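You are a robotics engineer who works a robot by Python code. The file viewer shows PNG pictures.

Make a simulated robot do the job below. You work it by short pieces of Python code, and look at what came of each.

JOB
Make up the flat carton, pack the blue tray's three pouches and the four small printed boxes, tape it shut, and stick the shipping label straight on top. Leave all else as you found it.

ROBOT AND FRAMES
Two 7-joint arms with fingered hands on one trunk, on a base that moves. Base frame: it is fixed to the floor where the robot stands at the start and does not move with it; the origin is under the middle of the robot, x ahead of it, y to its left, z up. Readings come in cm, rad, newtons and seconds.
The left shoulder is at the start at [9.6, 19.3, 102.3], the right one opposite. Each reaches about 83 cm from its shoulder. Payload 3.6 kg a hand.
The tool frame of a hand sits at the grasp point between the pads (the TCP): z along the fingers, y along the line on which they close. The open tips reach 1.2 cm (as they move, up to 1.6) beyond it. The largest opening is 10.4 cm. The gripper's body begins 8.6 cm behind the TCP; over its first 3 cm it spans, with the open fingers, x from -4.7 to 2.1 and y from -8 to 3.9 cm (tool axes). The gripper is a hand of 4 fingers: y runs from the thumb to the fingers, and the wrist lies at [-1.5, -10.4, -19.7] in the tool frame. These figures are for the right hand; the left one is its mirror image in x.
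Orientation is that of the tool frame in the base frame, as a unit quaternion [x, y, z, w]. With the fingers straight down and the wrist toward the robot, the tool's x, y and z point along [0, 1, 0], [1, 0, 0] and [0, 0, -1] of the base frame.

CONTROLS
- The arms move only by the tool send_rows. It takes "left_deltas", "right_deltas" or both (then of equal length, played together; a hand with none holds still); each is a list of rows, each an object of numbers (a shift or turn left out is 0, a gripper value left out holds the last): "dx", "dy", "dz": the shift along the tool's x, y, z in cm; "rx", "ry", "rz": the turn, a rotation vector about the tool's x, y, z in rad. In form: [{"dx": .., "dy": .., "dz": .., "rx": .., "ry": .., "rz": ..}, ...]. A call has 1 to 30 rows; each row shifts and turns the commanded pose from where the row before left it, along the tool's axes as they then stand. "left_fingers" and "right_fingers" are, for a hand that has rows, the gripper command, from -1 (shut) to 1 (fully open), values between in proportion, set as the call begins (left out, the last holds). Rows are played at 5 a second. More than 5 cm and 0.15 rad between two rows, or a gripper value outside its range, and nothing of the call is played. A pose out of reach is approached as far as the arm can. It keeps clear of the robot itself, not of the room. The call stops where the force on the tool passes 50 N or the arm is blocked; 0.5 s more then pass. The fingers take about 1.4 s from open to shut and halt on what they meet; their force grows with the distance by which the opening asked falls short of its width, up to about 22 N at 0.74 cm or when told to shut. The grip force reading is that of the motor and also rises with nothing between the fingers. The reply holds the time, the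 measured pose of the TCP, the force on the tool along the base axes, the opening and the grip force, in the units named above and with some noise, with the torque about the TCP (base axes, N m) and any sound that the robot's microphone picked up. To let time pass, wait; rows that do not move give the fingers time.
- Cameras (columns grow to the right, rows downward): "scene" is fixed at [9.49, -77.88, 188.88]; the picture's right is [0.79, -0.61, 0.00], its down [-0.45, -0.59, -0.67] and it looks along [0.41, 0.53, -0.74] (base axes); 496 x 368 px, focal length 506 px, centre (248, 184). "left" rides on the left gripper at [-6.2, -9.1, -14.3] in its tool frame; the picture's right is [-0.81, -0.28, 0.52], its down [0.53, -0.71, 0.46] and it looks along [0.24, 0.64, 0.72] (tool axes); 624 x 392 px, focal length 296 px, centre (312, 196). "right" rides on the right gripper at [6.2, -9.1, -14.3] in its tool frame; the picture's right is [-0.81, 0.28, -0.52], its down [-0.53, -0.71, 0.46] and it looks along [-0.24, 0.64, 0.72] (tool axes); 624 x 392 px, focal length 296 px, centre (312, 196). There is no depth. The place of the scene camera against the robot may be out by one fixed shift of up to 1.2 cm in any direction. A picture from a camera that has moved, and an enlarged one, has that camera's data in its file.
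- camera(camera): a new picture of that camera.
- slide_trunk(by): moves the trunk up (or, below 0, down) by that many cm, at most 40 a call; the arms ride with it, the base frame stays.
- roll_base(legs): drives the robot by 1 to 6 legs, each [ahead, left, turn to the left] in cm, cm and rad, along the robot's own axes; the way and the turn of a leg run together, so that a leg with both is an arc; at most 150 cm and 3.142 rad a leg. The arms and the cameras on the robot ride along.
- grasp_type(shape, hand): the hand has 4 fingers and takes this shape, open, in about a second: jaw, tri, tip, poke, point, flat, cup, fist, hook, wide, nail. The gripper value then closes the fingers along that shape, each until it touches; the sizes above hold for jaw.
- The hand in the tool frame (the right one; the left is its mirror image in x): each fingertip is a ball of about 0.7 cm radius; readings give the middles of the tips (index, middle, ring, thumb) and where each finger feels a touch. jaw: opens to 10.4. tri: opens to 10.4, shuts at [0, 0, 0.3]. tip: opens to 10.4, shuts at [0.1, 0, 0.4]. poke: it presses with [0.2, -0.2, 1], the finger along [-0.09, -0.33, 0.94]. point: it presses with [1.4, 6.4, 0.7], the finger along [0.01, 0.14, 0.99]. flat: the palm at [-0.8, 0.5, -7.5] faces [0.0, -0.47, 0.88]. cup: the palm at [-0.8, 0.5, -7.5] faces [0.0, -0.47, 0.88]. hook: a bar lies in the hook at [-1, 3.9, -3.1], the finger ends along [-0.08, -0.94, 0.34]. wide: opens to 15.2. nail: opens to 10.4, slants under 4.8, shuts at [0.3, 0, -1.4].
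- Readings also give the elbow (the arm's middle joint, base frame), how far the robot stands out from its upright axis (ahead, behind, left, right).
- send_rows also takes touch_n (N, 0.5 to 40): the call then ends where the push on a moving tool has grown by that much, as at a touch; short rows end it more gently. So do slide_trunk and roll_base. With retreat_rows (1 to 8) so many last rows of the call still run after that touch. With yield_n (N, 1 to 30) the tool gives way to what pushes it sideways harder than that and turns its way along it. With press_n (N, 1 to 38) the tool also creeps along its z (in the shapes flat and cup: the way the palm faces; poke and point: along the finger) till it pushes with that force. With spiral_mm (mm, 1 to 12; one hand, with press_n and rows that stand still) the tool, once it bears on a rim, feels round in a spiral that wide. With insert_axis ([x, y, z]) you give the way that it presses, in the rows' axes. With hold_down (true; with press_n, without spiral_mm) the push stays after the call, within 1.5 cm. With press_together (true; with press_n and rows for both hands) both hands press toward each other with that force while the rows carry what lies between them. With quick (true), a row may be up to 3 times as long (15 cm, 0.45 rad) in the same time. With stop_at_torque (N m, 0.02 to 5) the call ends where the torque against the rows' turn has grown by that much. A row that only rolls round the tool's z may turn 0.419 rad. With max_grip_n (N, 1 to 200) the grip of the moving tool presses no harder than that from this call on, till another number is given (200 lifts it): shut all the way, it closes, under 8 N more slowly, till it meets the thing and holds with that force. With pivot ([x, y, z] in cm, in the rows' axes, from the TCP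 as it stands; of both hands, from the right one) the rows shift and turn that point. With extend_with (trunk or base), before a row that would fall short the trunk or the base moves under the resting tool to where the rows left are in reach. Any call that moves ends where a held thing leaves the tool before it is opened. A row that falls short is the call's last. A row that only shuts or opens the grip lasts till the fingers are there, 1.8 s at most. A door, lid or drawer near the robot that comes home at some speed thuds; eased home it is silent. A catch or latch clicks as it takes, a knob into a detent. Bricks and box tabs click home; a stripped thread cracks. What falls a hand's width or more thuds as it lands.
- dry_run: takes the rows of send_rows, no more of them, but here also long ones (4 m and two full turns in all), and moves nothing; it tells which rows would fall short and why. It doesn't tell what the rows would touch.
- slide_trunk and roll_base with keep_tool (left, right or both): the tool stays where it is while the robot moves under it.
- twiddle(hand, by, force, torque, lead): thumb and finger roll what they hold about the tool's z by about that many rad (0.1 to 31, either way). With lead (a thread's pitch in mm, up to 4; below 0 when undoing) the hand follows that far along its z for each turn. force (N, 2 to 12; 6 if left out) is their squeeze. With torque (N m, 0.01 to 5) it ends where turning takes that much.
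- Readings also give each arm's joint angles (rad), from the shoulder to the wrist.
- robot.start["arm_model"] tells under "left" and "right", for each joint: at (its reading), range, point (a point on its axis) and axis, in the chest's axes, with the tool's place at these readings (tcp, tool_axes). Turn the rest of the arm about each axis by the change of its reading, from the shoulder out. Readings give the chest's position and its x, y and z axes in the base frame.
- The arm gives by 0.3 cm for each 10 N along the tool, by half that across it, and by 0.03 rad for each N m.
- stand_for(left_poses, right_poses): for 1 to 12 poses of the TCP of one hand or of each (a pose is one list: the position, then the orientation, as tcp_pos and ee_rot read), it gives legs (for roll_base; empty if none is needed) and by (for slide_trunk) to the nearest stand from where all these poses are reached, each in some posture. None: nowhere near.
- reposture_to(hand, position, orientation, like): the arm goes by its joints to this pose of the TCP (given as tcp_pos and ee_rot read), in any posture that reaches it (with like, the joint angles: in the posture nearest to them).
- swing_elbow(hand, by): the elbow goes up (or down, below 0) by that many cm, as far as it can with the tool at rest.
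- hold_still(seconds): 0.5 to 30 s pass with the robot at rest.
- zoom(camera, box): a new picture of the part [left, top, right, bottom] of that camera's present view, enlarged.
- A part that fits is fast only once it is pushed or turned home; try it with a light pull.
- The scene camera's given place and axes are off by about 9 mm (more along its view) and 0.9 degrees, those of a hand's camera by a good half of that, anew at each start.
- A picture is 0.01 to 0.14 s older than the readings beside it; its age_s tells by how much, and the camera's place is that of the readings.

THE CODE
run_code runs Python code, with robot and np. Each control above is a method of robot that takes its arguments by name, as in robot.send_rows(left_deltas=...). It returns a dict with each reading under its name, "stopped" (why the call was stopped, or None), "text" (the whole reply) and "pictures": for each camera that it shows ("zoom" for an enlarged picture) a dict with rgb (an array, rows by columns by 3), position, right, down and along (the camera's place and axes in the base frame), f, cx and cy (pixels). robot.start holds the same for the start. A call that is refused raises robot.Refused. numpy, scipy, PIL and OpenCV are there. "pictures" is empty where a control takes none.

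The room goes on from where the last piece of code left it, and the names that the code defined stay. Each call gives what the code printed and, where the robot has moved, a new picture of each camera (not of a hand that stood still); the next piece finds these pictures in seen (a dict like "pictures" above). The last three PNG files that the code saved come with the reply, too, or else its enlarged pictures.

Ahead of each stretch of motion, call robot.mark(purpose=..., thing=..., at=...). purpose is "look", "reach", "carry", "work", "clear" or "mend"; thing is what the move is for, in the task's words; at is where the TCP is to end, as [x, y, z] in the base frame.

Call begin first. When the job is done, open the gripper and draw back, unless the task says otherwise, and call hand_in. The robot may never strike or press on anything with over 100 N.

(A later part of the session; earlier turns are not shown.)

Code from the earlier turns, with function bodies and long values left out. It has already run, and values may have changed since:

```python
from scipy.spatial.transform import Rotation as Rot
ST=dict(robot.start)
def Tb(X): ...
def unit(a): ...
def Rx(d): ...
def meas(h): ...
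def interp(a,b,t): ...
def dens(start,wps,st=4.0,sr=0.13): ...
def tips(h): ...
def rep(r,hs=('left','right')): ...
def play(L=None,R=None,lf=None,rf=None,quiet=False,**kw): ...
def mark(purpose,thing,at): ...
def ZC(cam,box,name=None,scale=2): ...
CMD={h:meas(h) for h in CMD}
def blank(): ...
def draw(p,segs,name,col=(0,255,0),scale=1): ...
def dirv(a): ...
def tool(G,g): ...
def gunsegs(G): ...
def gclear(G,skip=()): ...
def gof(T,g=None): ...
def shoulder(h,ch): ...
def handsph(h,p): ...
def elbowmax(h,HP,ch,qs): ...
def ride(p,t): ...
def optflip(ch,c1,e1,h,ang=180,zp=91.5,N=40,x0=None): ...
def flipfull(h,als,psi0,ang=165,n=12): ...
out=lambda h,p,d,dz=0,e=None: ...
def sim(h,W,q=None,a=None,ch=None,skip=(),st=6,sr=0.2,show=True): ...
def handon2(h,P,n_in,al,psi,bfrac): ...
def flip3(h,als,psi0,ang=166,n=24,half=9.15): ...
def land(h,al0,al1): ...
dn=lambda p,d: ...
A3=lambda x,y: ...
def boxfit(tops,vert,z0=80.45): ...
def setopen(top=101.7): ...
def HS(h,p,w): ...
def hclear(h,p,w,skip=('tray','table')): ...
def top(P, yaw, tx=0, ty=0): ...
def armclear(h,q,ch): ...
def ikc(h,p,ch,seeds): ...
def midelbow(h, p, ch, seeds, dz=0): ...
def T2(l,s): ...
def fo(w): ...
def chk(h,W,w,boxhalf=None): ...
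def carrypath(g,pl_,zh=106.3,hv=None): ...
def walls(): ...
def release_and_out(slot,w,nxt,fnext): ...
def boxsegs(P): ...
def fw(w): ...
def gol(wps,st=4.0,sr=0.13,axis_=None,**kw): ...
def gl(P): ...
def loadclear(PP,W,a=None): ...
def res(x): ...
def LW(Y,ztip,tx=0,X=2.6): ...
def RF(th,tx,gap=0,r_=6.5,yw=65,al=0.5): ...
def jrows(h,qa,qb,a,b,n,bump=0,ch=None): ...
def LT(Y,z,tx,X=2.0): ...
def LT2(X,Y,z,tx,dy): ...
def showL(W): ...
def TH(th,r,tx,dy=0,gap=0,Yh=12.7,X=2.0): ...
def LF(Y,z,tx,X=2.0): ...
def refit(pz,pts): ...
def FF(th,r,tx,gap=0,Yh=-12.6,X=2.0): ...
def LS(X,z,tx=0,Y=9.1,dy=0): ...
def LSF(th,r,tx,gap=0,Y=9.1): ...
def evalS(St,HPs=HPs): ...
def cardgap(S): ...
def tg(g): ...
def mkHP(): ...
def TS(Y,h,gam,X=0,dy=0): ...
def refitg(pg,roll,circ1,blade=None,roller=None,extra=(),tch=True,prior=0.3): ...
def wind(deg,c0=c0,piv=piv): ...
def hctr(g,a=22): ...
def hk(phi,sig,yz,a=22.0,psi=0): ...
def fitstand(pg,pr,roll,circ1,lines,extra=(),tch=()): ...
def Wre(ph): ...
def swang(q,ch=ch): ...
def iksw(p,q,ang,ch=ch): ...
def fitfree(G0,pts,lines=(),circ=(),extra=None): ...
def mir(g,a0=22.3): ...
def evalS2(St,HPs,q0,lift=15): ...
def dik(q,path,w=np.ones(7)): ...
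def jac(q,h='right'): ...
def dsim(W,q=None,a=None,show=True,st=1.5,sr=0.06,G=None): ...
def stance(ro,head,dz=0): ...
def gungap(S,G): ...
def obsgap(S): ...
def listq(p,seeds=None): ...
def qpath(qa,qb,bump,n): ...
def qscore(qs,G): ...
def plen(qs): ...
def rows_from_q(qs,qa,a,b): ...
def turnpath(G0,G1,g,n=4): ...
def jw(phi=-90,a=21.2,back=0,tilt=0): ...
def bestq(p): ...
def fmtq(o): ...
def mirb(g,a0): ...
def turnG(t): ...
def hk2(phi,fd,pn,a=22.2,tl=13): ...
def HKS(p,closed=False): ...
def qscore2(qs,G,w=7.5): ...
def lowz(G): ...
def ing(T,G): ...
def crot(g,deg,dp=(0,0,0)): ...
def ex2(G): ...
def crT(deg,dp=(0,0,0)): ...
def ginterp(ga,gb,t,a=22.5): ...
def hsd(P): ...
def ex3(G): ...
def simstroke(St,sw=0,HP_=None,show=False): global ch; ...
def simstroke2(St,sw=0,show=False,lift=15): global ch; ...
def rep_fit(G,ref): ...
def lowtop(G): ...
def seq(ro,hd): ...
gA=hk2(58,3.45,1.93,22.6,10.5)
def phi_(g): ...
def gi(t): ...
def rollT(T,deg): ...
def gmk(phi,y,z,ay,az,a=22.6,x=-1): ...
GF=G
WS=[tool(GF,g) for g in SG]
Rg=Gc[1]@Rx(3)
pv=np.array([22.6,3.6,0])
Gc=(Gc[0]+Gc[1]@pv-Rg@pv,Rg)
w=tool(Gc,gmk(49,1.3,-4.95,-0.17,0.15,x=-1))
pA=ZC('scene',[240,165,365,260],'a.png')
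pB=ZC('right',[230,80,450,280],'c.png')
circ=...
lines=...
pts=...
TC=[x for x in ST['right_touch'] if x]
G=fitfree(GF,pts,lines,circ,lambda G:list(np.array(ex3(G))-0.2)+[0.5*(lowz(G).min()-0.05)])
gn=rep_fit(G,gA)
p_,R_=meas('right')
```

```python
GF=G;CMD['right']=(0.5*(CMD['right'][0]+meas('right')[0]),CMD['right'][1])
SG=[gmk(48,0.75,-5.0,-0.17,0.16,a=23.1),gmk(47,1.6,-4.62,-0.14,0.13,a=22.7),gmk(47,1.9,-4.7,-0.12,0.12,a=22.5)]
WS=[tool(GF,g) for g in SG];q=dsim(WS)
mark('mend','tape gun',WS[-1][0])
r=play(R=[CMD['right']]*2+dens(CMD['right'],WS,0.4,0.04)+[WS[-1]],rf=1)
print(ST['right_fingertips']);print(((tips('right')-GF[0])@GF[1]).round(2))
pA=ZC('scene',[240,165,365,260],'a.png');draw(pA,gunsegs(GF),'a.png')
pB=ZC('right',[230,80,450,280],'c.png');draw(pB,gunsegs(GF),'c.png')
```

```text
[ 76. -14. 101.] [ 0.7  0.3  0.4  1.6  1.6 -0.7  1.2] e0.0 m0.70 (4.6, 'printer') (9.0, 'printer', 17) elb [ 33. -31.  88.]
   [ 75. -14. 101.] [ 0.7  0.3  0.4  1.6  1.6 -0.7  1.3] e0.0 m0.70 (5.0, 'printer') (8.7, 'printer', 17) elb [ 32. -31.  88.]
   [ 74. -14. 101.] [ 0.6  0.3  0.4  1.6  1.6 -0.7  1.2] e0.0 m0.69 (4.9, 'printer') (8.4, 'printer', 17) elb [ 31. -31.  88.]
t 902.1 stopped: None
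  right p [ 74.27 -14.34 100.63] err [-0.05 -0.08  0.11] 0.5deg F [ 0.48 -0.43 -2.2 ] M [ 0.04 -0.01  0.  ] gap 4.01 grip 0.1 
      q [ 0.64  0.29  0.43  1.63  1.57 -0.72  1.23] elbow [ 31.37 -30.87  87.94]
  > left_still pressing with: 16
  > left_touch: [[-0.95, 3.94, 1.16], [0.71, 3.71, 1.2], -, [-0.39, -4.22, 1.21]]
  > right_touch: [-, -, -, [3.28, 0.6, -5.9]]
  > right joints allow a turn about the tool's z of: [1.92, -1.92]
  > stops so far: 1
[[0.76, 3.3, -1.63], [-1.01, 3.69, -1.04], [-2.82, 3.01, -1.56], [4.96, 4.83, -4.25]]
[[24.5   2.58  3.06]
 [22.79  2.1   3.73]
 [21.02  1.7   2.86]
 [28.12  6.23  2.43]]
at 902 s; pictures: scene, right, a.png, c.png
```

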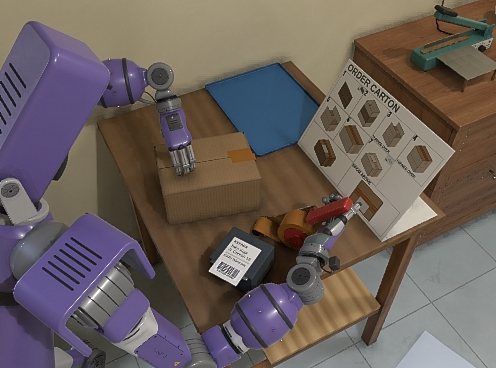

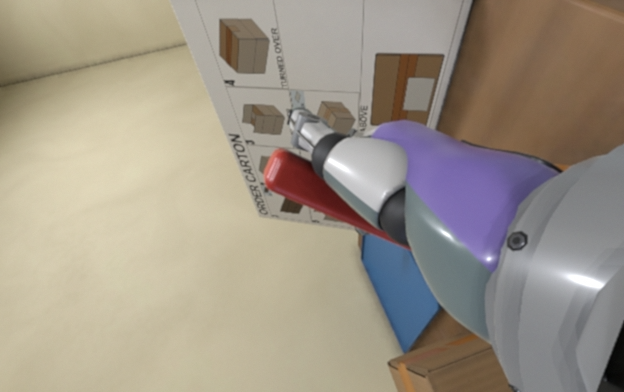

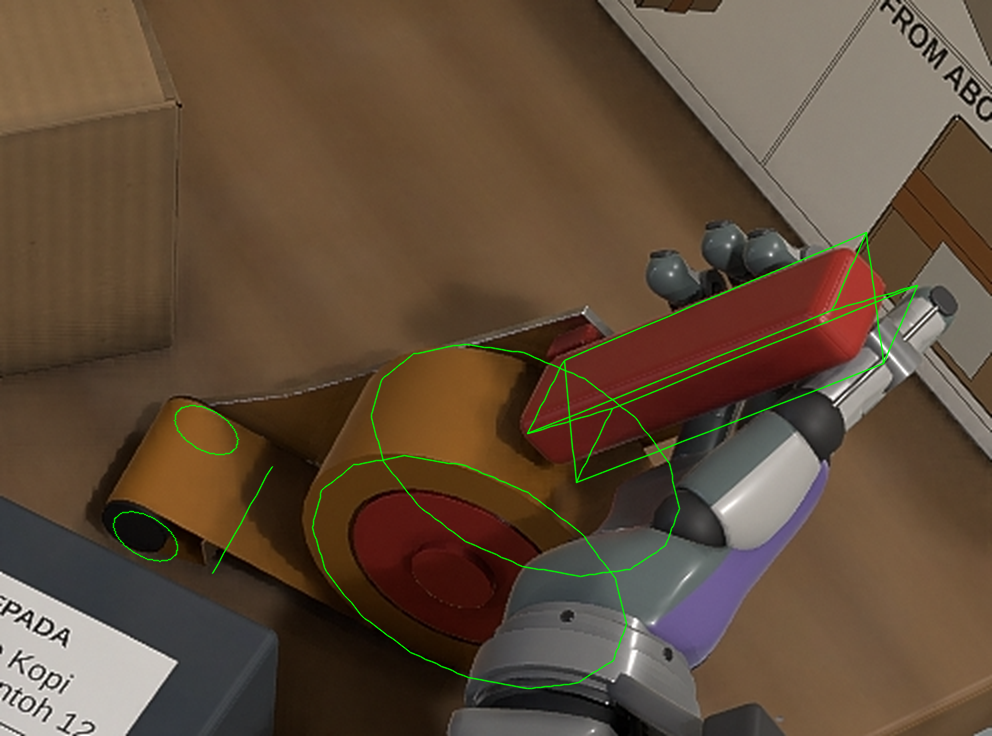

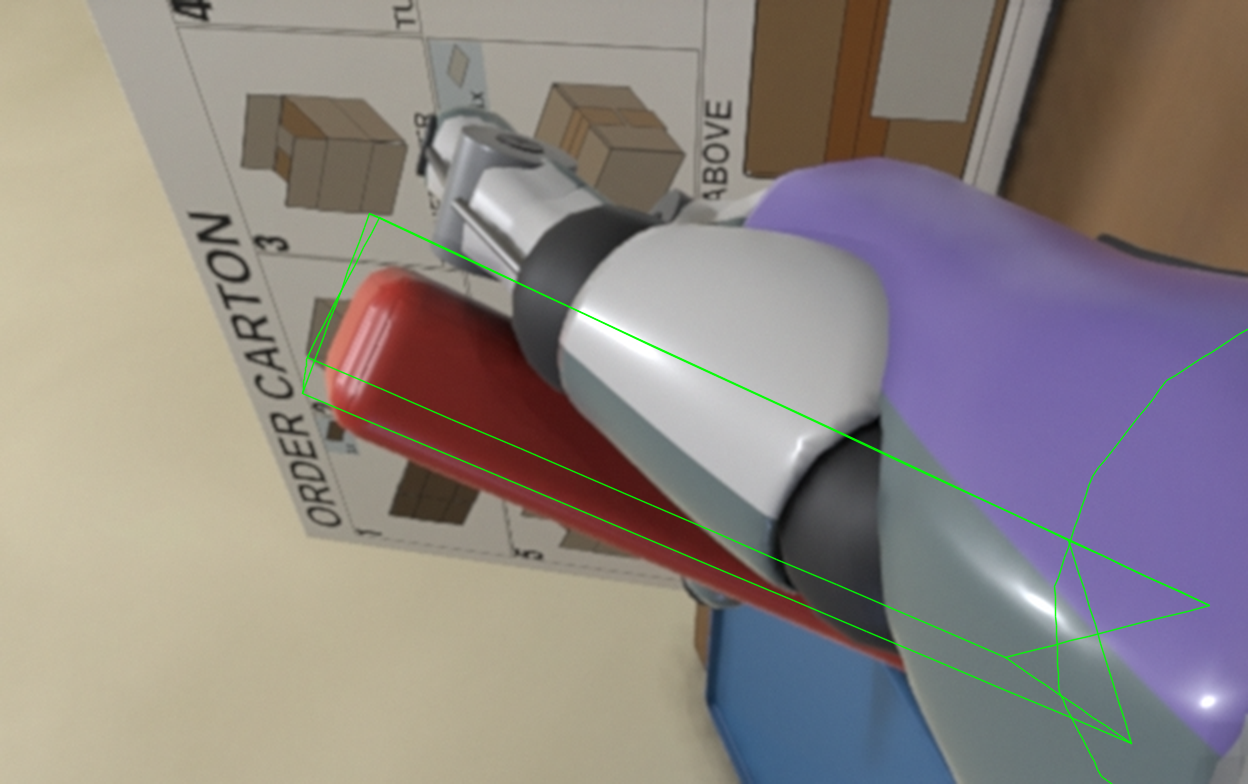

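```python
def about(T,pt,a0,a1,roll=0):
    # re-aim the hand so that a world-fixed handle with tool-frame direction a0 gets direction a1; roll<0 lowers phi
    a0,a1=unit(np.array(a0,float)),unit(np.array(a1,float));v=np.cross(a1,a0);Rr=Rot.from_rotvec(unit(v)*np.arcsin(np.linalg.norm(v))).as_matrix() if np.linalg.norm(v)>1e-6 else np.eye(3)
    R_=T[1]@Rr@Rot.from_rotvec(a1*np.radians(roll)).as_matrix();pt=np.array(pt,float);return (T[0]+T[1]@pt-R_@pt,R_)
Tt=(3.28,0.6,-5.9)
w=about(CMD['right'],Tt,(1,-0.115,0.125),(1,-0.205,0.19));print(ing(w,GF)[1][0],phi_(ing(w,GF)),hctr(ing(w,GF),22.5))
r=play(R=[interp(CMD['right'],w,t) for t in(0.4,0.75,1,1)],quiet=True)
print(ST['right_fingertips'],ST.get('right_touch'),Tb(ST['right_force']),Tb(ST['right_moment']))
pA=ZC('scene',[240,165,365,260],'a.png');draw(pA,gunsegs(GF),'a.png')
pB=ZC('right',[230,80,450,280],'c.png')
```

```text
[ 0.96 -0.2   0.18] 46.644148903851864 [-0.94  2.26 -4.96]
[[0.76, 3.3, -1.63], [-1.01, 3.69, -1.04], [-2.82, 3.01, -1.56], [4.89, 4.76, -4.1]] [None, None, None, [3.28, 0.6, -5.9]] [ 0.08 -0.49 -0.2 ] [ 0.   -0.01 -0.01]
at 903 s; pictures: scene, right, a.png, c.png
```

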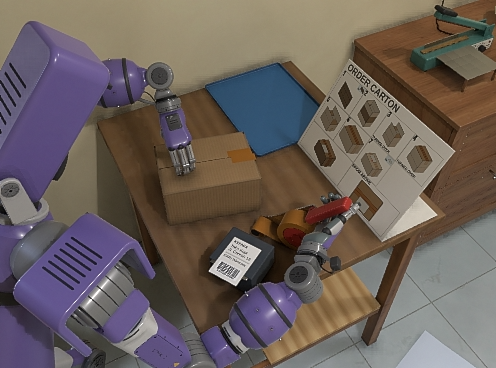

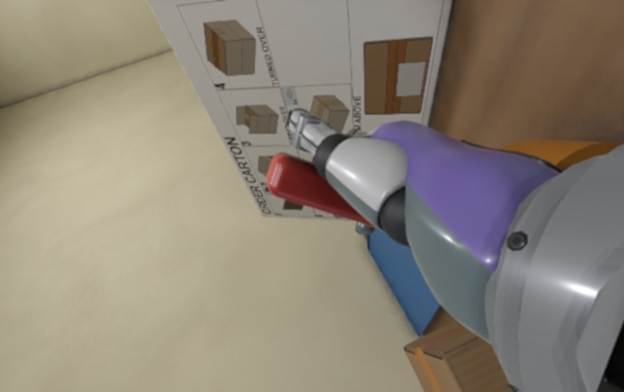

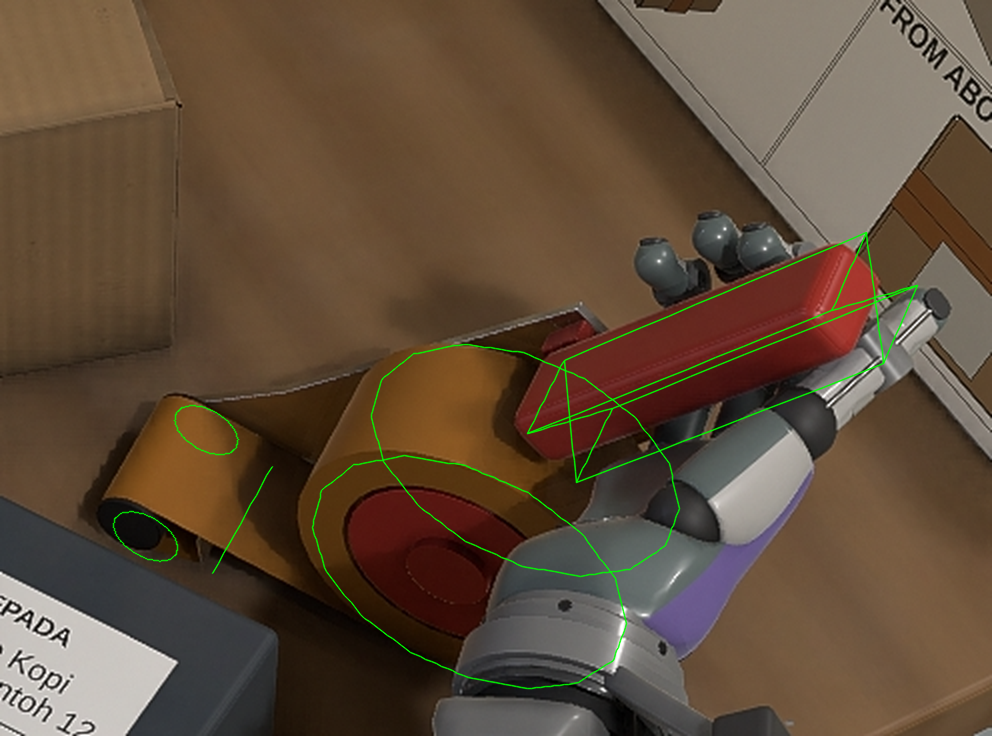

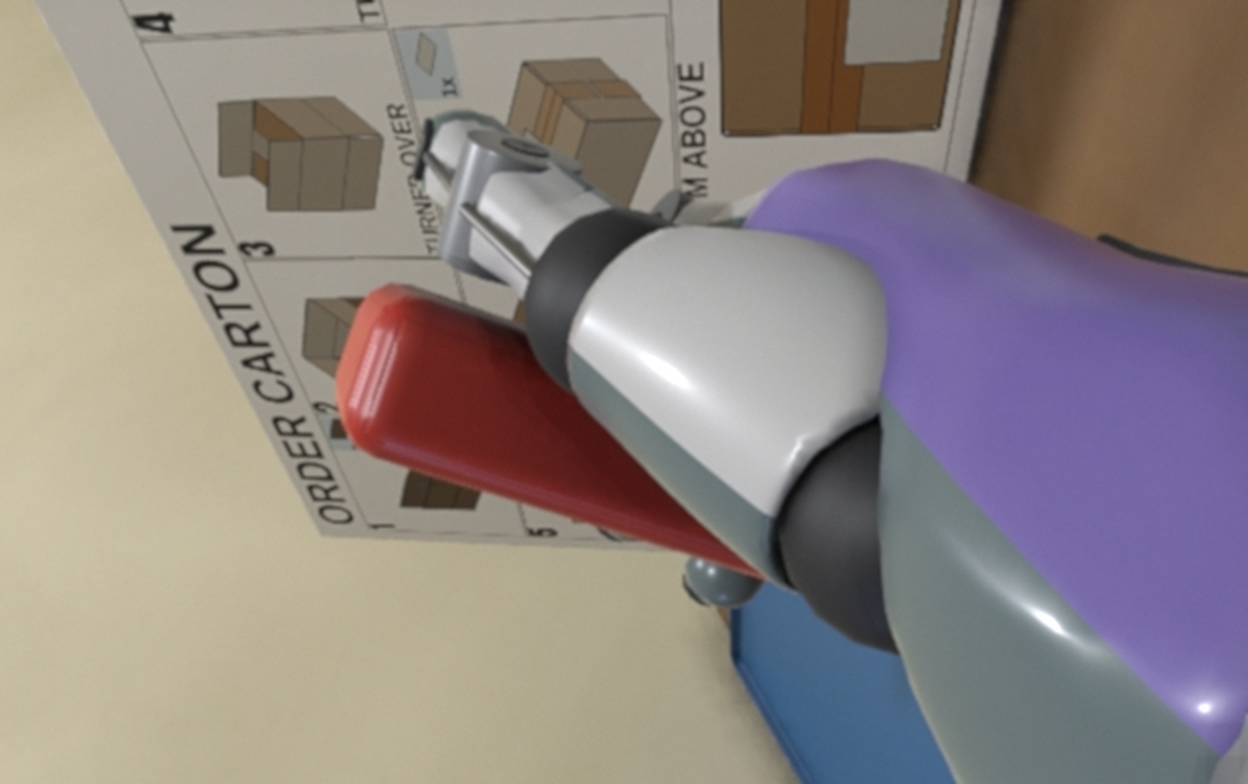

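```python
import inspect
rep(ST,['right'])
p1=ZC('scene',[240,165,365,260],'a.png')
p2=ZC('right',[230,80,450,280],'b.png')
p3=robot.camera(camera='right')['pictures']['right']
from PIL import Image
Image.fromarray(p3['rgb']).save('c.png')
```

```text
t 903.4 stopped: None
  right p [ 74.36 -14.48 101.14] err [-0.01 -0.09  0.1 ] 0.3deg F [ 0.08 -0.49 -0.2 ] M [ 0.   -0.01 -0.01] gap 4.01 grip 0.1 
      q [ 0.63  0.29  0.43  1.66  1.54 -0.71  1.37] elbow [ 31.08 -31.06  88.03]
  > left_still pressing with: 16
  > left_touch: [[-1.02, 3.93, 1.2], [0.74, 3.62, 1.19], -, [-0.36, -4.27, 1.29]]
  > right joints allow a turn about the tool's z of: [1.745, -1.92]
  > stops so far: 1
at 903 s; pictures: a.png, b.png, c.png
```

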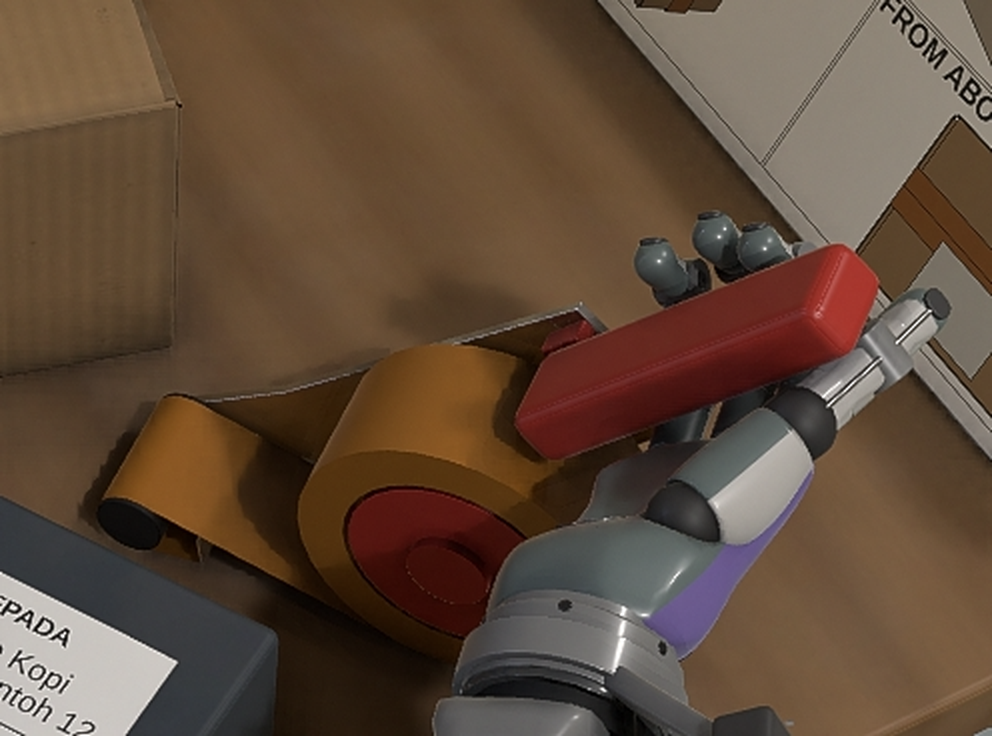

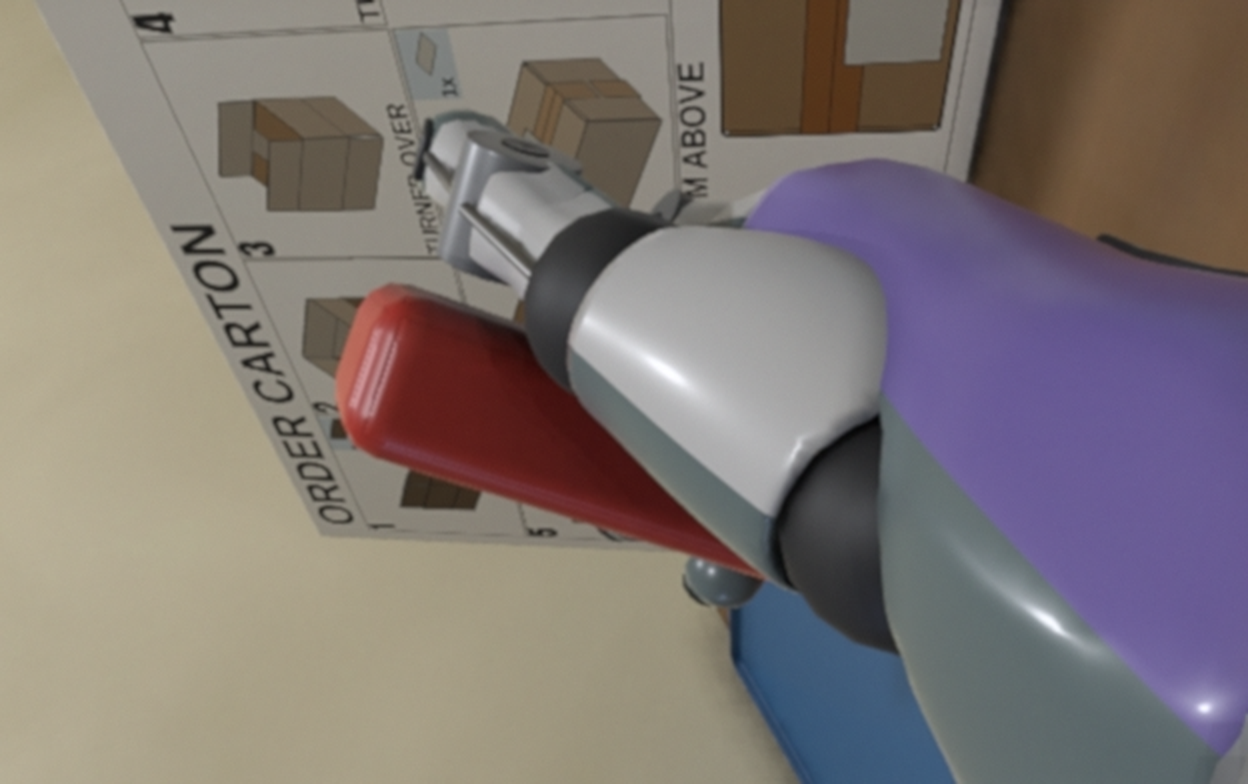

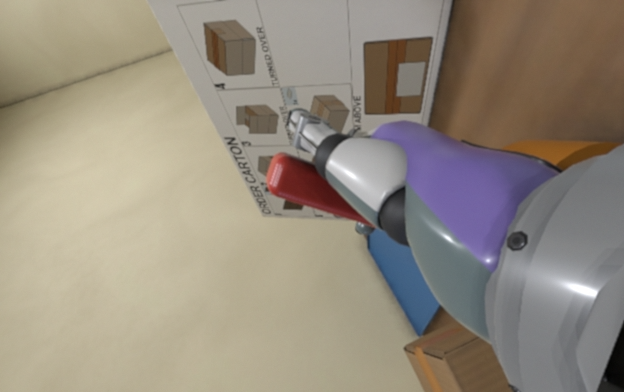

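```python
print(ST.get('right_touch'), ST['right_fingertips'])
print('GF',GF[0],GF[1].round(2))
Gb=(GF[0]-0.6*dirv(-54),GF[1])
draw(p1,gunsegs(Gb),'a.png');draw(p2,gunsegs(Gb),'b.png');blank()
g_=ing(meas('right'),Gb);print(phi_(g_),hctr(g_,22.8),g_[1][0].round(2))
for n in ['g3','g4','g5','g6','g7','g8','g9','g10']:
    if n in globals():
        g=globals()[n];print(n,round(phi_(g),1),hctr(g,22.6),g[1][0].round(2),g[0].round(2))
```

```text
[None, None, None, [3.28, 0.6, -5.9]] [[0.76, 3.3, -1.63], [-1.01, 3.69, -1.04], [-2.82, 3.01, -1.56], [4.89, 4.76, -4.1]]
GF [63.7  -3.67 81.34] [[ 0.39  0.45  0.8 ]
 [-0.5  -0.62  0.6 ]
 [ 0.77 -0.64 -0.02]]
46.80488729432854 [-1.24  2.05 -4.64] [ 0.96 -0.2   0.18]
g3 12.5 [-0.72  0.73 -5.13] [ 0.96 -0.17  0.23] [24.6   2.18  4.62]
g4 -3.3 [-0.97  0.43 -5.49] [ 0.96 -0.15  0.22] [24.8   3.79  5.13]
g5 40.2 [-0.77  0.42 -5.6 ] [ 0.94 -0.18  0.27] [24.94  0.23  3.91]
g6 35.2 [-1.12  0.28 -5.81] [ 0.94 -0.2   0.27] [25.27  0.72  4.43]
g7 33.2 [-1.27 -0.11 -6.05] [ 0.91 -0.34  0.23] [25.14  1.2   5.11]
g8 33.1 [-1.25 -0.26 -6.08] [ 0.91 -0.36  0.22] [24.97  1.29  5.25]
g9 63.5 [-1.3 -1.2 -7.2] [ 0.94 -0.12  0.31] [25.9  -1.51  4.24]
g10 -15.3 [-1.01  1.87 -3.14] [ 0.97 -0.14  0.22] [24.51  2.76  3.17]
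at 903 s; pictures: a.png, b.png, x.png
```

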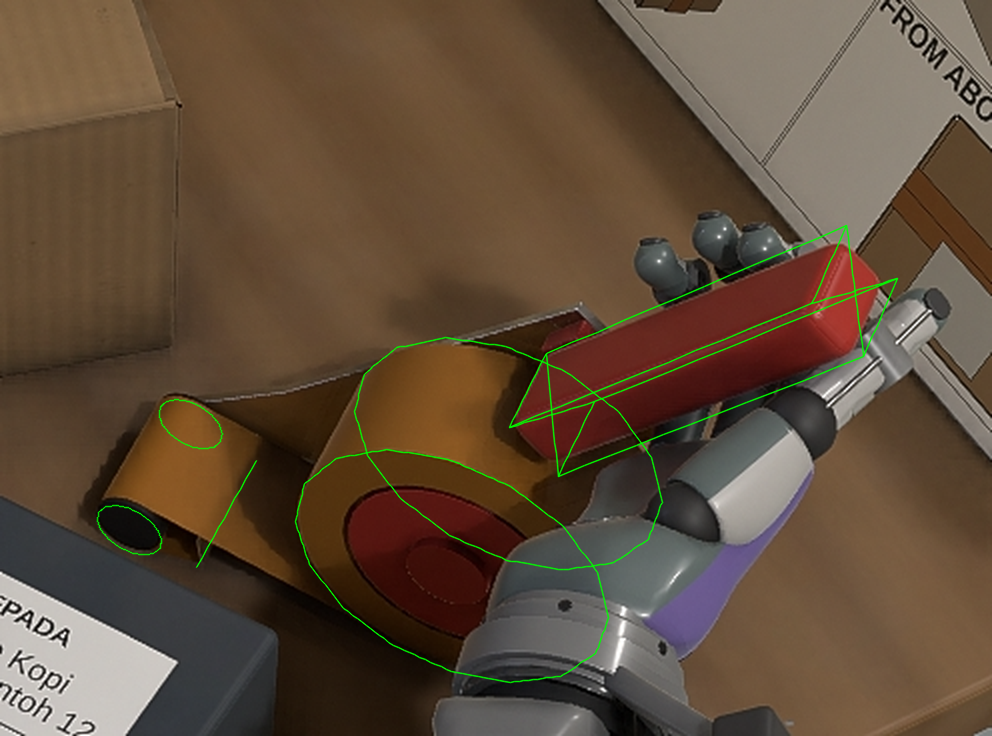

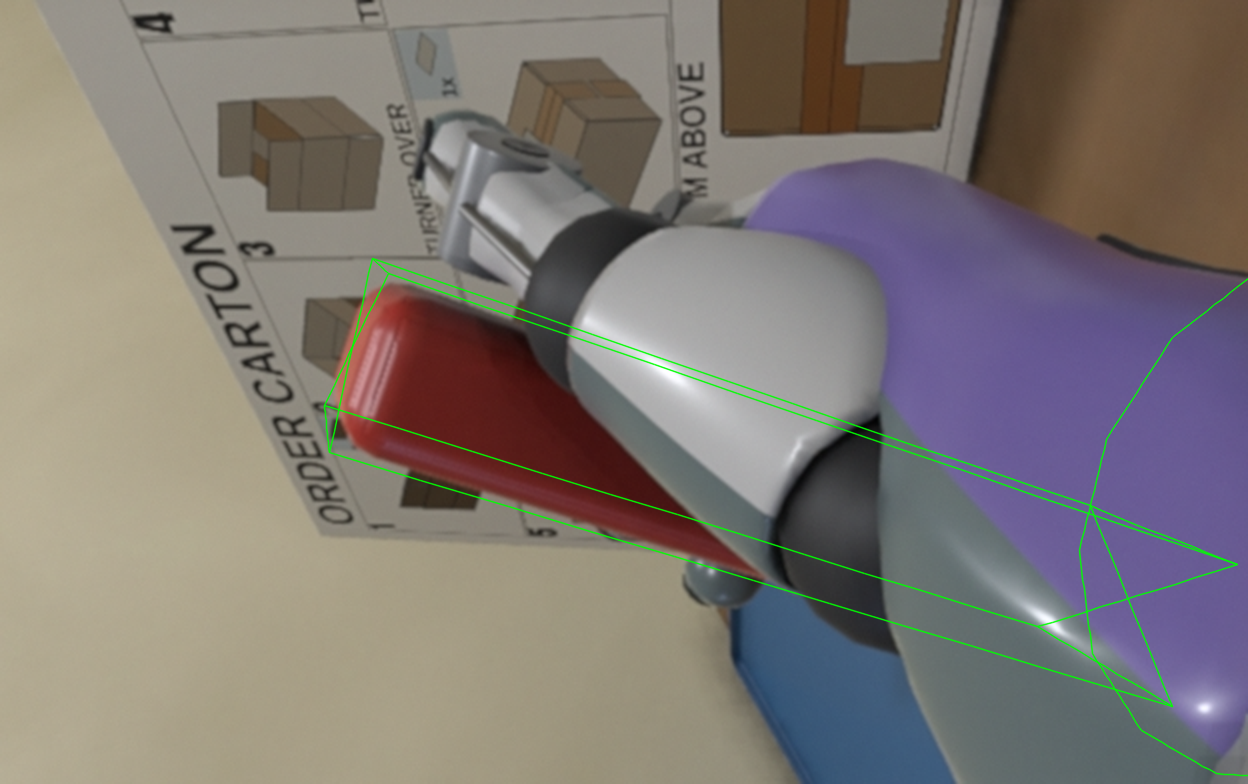

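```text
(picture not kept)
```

```python
mark('reach','tape gun handle',CMD['right'][0])
Tpre=CMD['right']
r=play(R=[Tpre]*3,rf=0.5,quiet=True,max_grip_n=200)
rep(r,['right']);print(ST['right_fingertips']);print(ST.get('right_touch'))
p1=ZC('scene',[240,165,365,260],'a.png');p2=ZC('right',[230,80,450,280],'b.png')
draw(p1,gunsegs(Gb),'a.png');draw(p2,gunsegs(Gb),'b.png');blank()
```

```text
t 905.0 stopped: None
  right p [ 74.33 -14.49 101.09] err [-0.04 -0.1   0.05] 0.4deg F [-0.51  0.02  0.3 ] M [ 0.09  0.02 -0.04] gap 2.99 grip 1.1 
      q [ 0.64  0.29  0.43  1.66  1.54 -0.71  1.37] elbow [ 31.11 -30.89  88.06]
  > left_mean force: [-0.15, -1.02, 16.03]
  > left_still pressing with: 16
  > left_touch: [[-0.99, 4.24, 1.18], [0.76, 3.59, 1.22], -, [-0.39, -4.25, 1.07]]
  > right_mean force: [0.24, 0.15, -0.18]
  > right_touch: [[0.87, 1.88, -2.67], -, [-3.25, 4.05, -4.78], [2.93, 0.37, -6.1]]
  > right joints allow a turn about the tool's z of: [1.745, -1.92]
  > stops so far: 1
[[0.78, 2.2, -2.21], [-1.02, 2.22, -1.91], [-2.72, 1.78, -2.32], [4.83, 4.77, -4.19]]
[[0.87, 1.88, -2.67], None, [-3.25, 4.05, -4.78], [2.93, 0.37, -6.1]]
at 905 s; pictures: scene, right, a.png, b.png, x.png
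```

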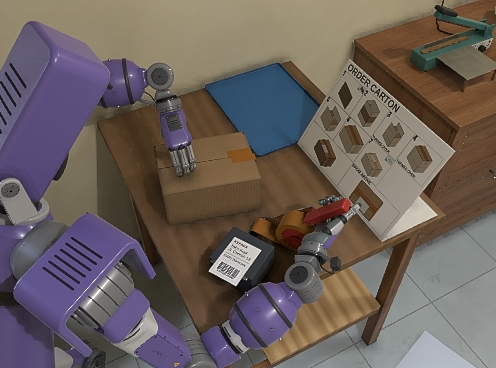

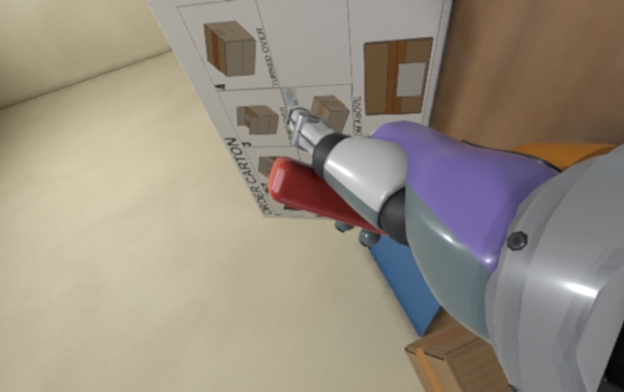

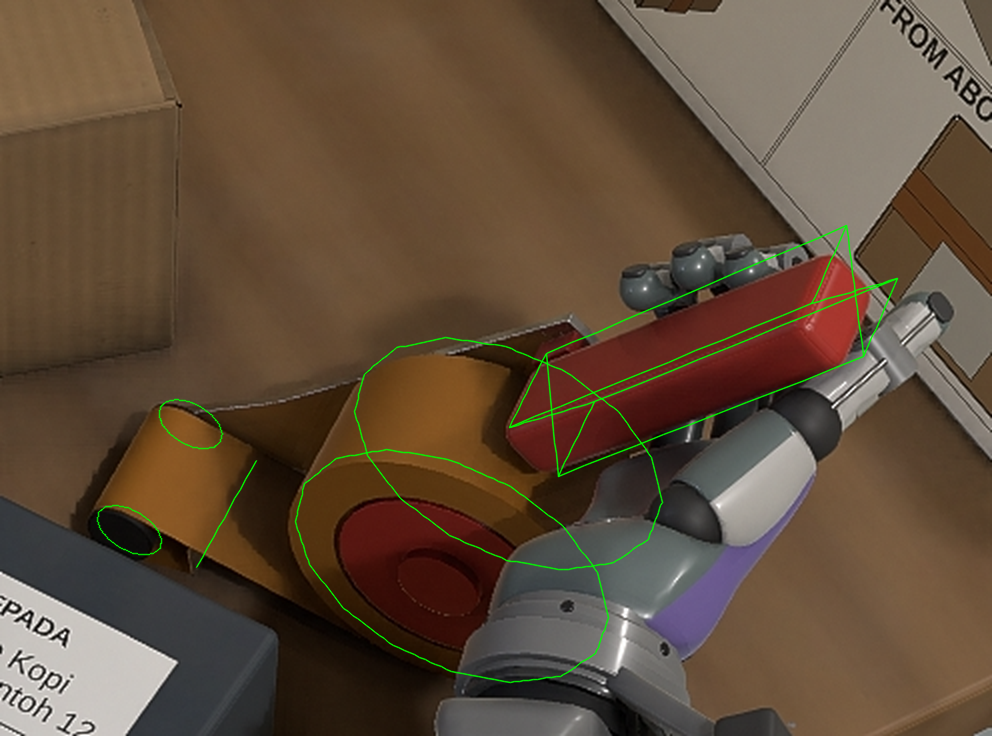

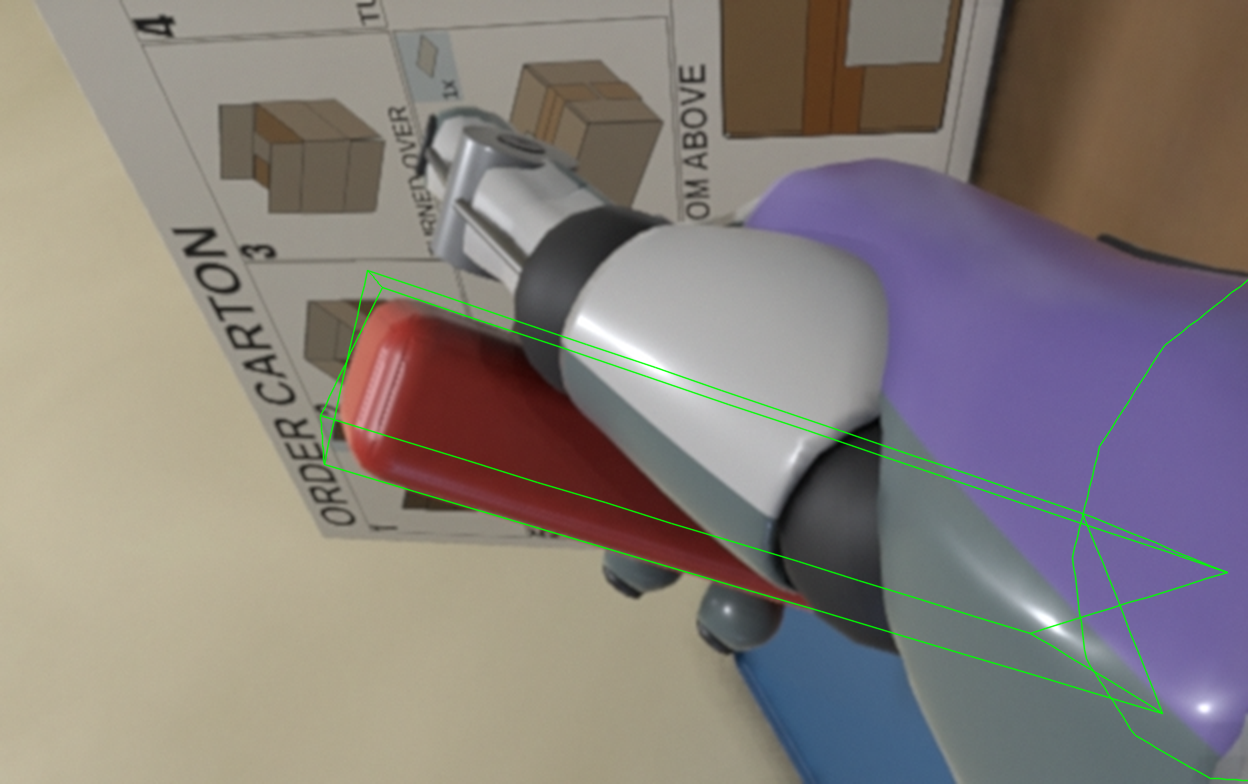

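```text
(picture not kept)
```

```python
p1=ZC('scene',[240,165,365,260],'a.png');p2=ZC('right',[230,80,450,280],'b.png')
TC=[t for t in ST['right_touch'] if t]
ext=lambda G:list(ex3(G))+list(2*lowz(G))
G1=fitfree(Gb,[(p1,(121,531),(0,0,-2.6)),(p1,(437,586),(10.5,5.95,-3.2))],[],[(p1,[(290,540),(330,466),(380,459),(450,476),(520,515),(340,625)],(10.5,5.95,-2.55,5.4))],ext)
print(G1[0],G1[1].round(2),lowz(G1));g_=ing(meas('right'),G1);print(phi_(g_),hctr(g_,22.6),g_[1][0].round(2))
draw(p1,gunsegs(G1),'a.png');draw(p2,gunsegs(G1),'b.png');blank()
```

```text
res [-0.03  0.1  -0.11  0.13  0.05  0.01  0.02  0.11  0.19  0.2   0.27  0.14  0.2   0.03 -0.09]
[63.09 -3.08 81.27] [[ 0.39  0.46  0.8 ]
 [-0.52 -0.61  0.6 ]
 [ 0.76 -0.65 -0.  ]] [ 0.02 -0.05]
46.00276905256224 [-1.6   1.91 -5.04] [ 0.96 -0.2   0.17]
at 905 s; pictures: a.png, b.png, x.png
```

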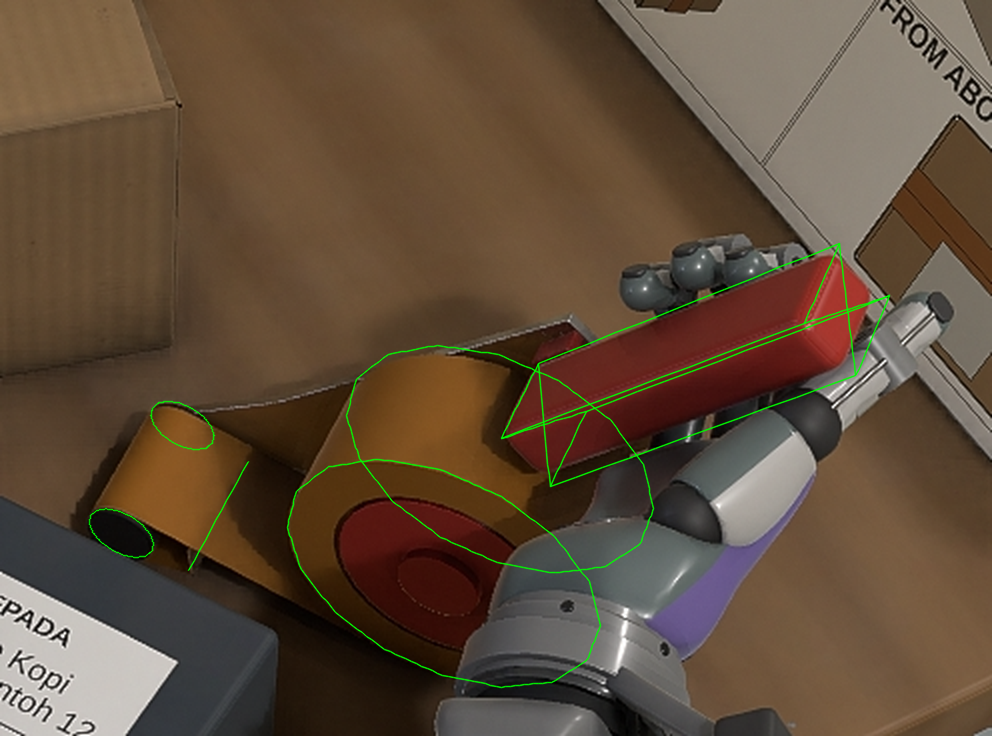

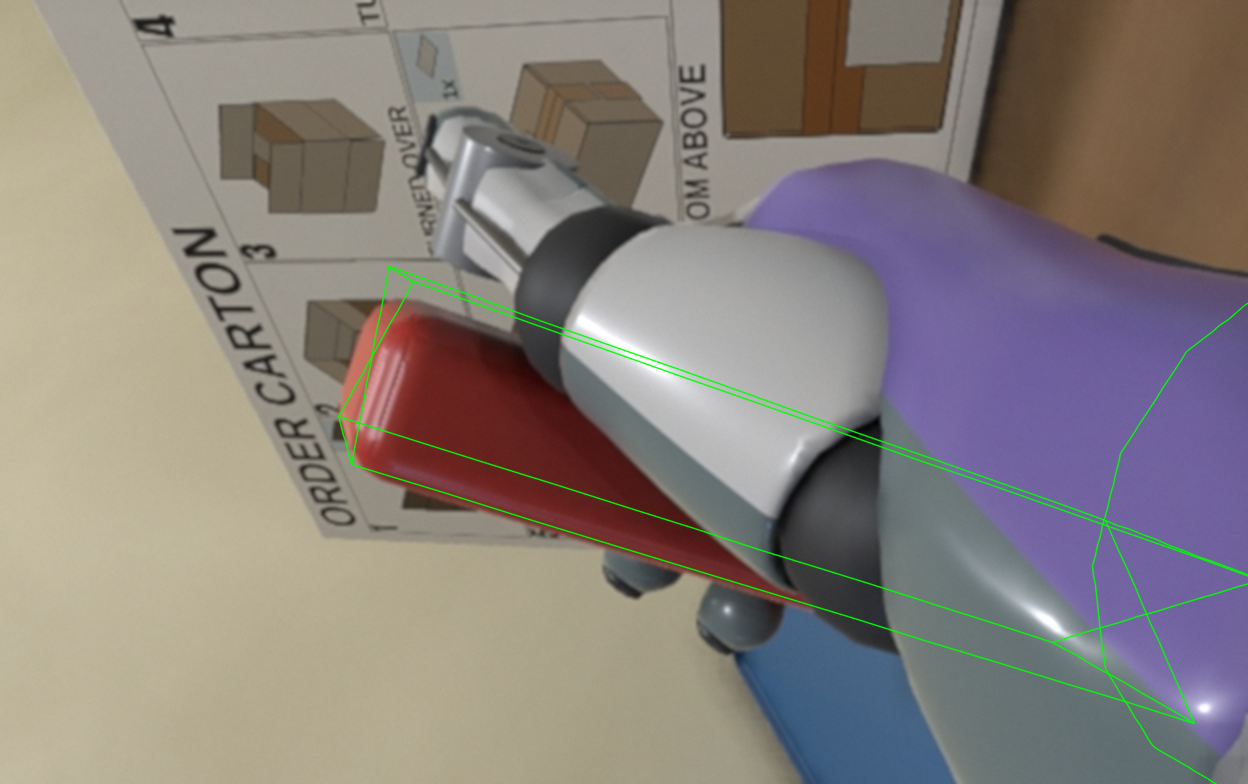

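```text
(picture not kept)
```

```python
Tt=(2.93,0.37,-6.1);a0=(0.96,-0.2,0.18)
T1=about(CMD['right'],Tt,a0,(0.96,-0.19,0.2),-6)
T1=(T1[0]+[0,0,-0.15],T1[1])
ps_=[interp(CMD['right'],T1,t) for t in(0.6,1,1,1)]
r=play(R=ps_,rf=0.15,quiet=True)
rep(r,['right']);print(ST['right_fingertips']);print(ST.get('right_touch'))
p1=ZC('scene',[240,165,365,260],'a.png');p2=ZC('right',[230,80,450,280],'b.png')
draw(p1,gunsegs(G1),'a.png');draw(p2,gunsegs(G1),'b.png');blank()
```

```text
t 906.3 stopped: None
  right p [ 75.05 -14.52 100.89] err [-0.01 -0.14  0.19] 0.7deg F [ 0.46  0.89 -0.1 ] M [ 0.17 -0.05 -0.04] gap 2.5 grip 7.6 
      q [ 0.62  0.28  0.4   1.73  1.33 -0.62  1.57] elbow [ 30.63 -31.1   87.76]
  > left_mean force: [0.02, -0.52, 16.93]
  > left_still pressing with: 16
  > left_touch: [[-0.99, 3.68, 1.13], [0.65, 3.79, 1.21], -, [-0.44, -4.2, 1.26]]
  > right_mean force: [0.45, 0.12, 0.2]
  > right_touch: [[0.81, 1.41, -2.92], [-0.91, 1.4, -2.86], [-2.52, 1.7, -3.28], [2.86, 0.21, -6.21]]
  > right joints allow a turn about the tool's z of: [2.094, -0.349]
  > stops so far: 1
[[0.75, 1.7, -2.5], [-1.01, 1.48, -2.4], [-2.66, 1.12, -2.98], [4.98, 4.83, -4.22]]
[[0.81, 1.41, -2.92], [-0.91, 1.4, -2.86], [-2.52, 1.7, -3.28], [2.86, 0.21, -6.21]]
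at 906 s; pictures: scene, right, a.png, b.png, x.png
```

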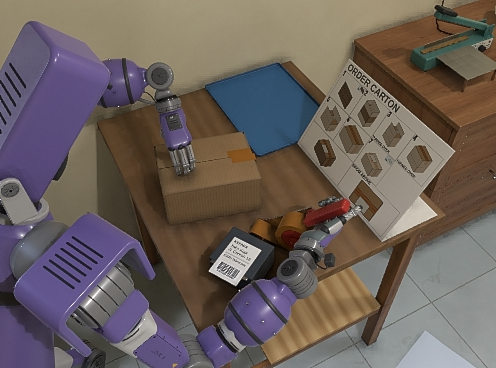

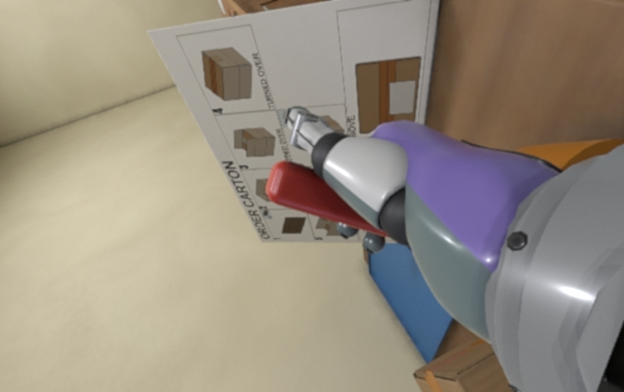

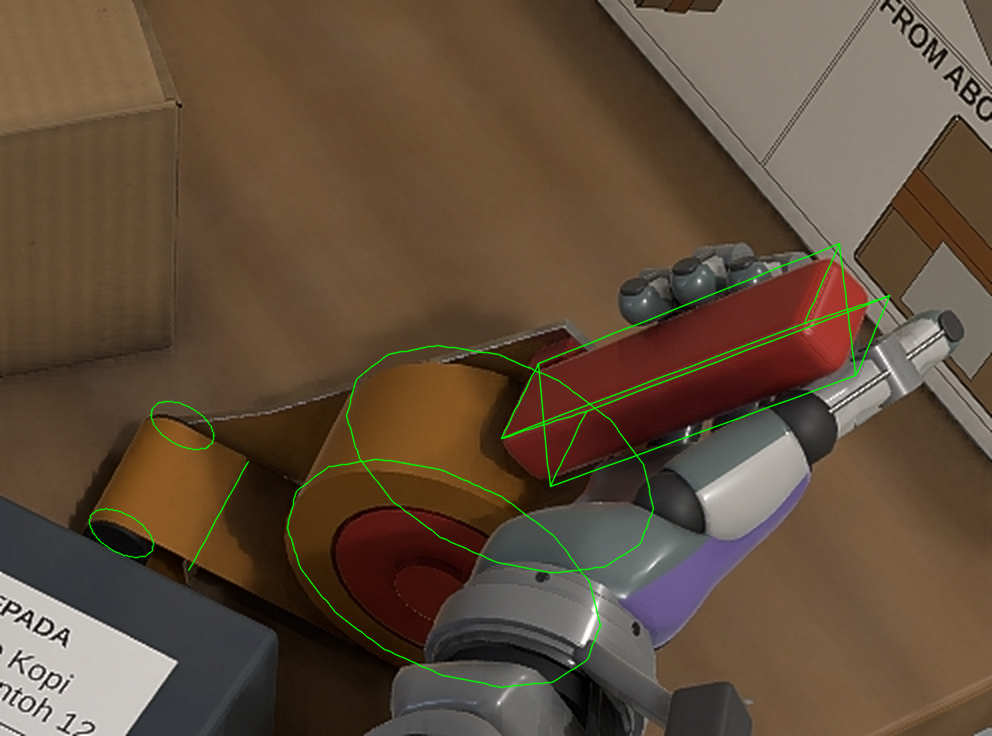

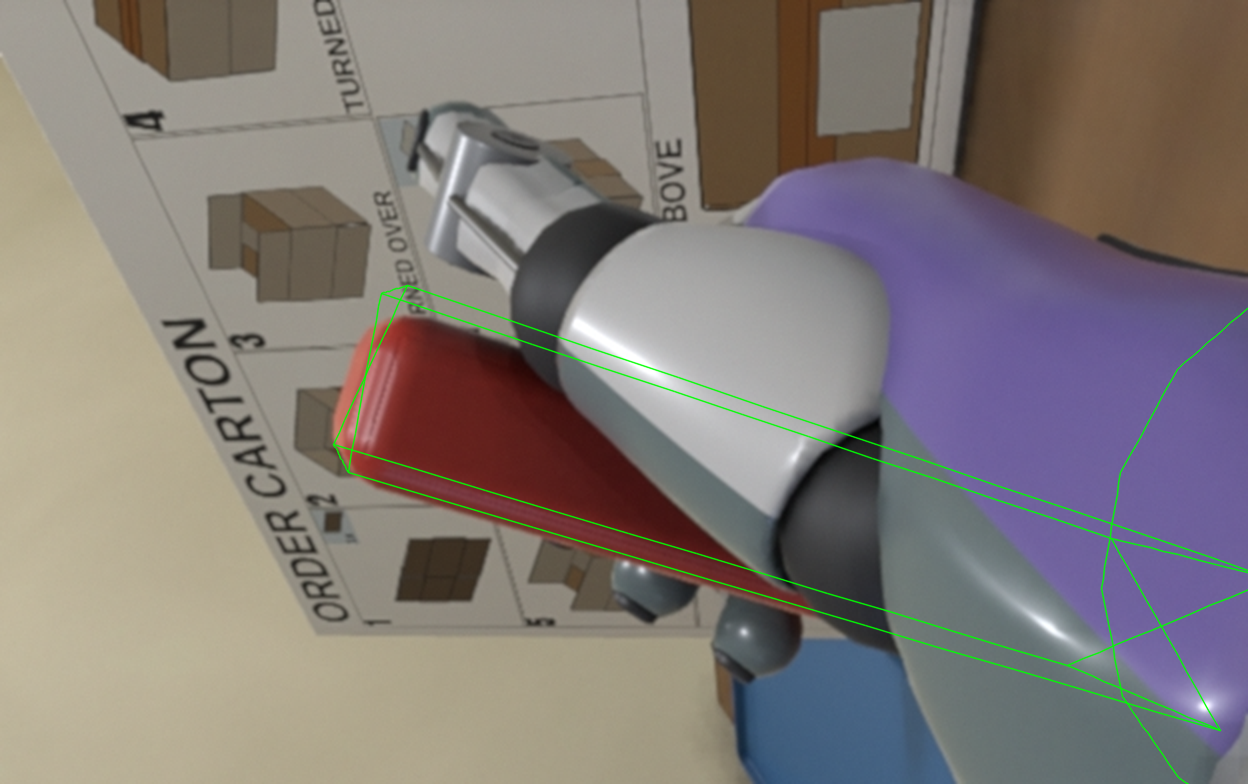

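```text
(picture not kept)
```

```python
T2=about(CMD['right'],(2.86,0.21,-6.21),(0.96,-0.19,0.22),(0.96,-0.19,0.22),-2)
ps_=[interp(CMD['right'],T2,t) for t in(0,0.5,1,1)]
r=play(R=ps_,rf=-0.08,quiet=True)
rep(r,['right']);print(ST['right_fingertips']);print(ST.get('right_touch'))
p1=ZC('scene',[240,165,365,260],'a.png');p2=ZC('right',[230,80,450,280],'b.png')
draw(p1,gunsegs(G1),'a.png');draw(p2,gunsegs(G1),'b.png');blank()
```

```text
t 907.8 stopped: None
  right p [ 75.26 -14.41 100.71] err [-0.02 -0.03  0.12] 0.6deg F [-0.18 -0.74 -0.5 ] M [ 0.04 -0.14 -0.04] gap 2.21 grip 13.6 
      q [ 0.62  0.27  0.39  1.74  1.25 -0.61  1.62] elbow [ 30.5  -30.5   87.55]
  > left_still pressing with: 16
  > left_touch: [[-1.0, 4.22, 1.07], [0.69, 3.74, 1.25], -, [-0.3, -4.28, 1.06]]
  > right_touch: [[0.85, 1.1, -3.02], [-0.92, 0.75, -3.14], [-2.88, 1.04, -3.46], [2.92, 0.11, -6.28]]
  > right joints allow a turn about the tool's z of: [2.094, -0.349]
  > stops so far: 1
[[0.77, 1.28, -2.69], [-1.01, 1.15, -2.62], [-2.71, 0.43, -3.37], [5.08, 4.8, -4.19]]
[[0.85, 1.1, -3.02], [-0.92, 0.75, -3.14], [-2.88, 1.04, -3.46], [2.92, 0.11, -6.28]]
at 908 s; pictures: scene, a.png, b.png, x.png
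```

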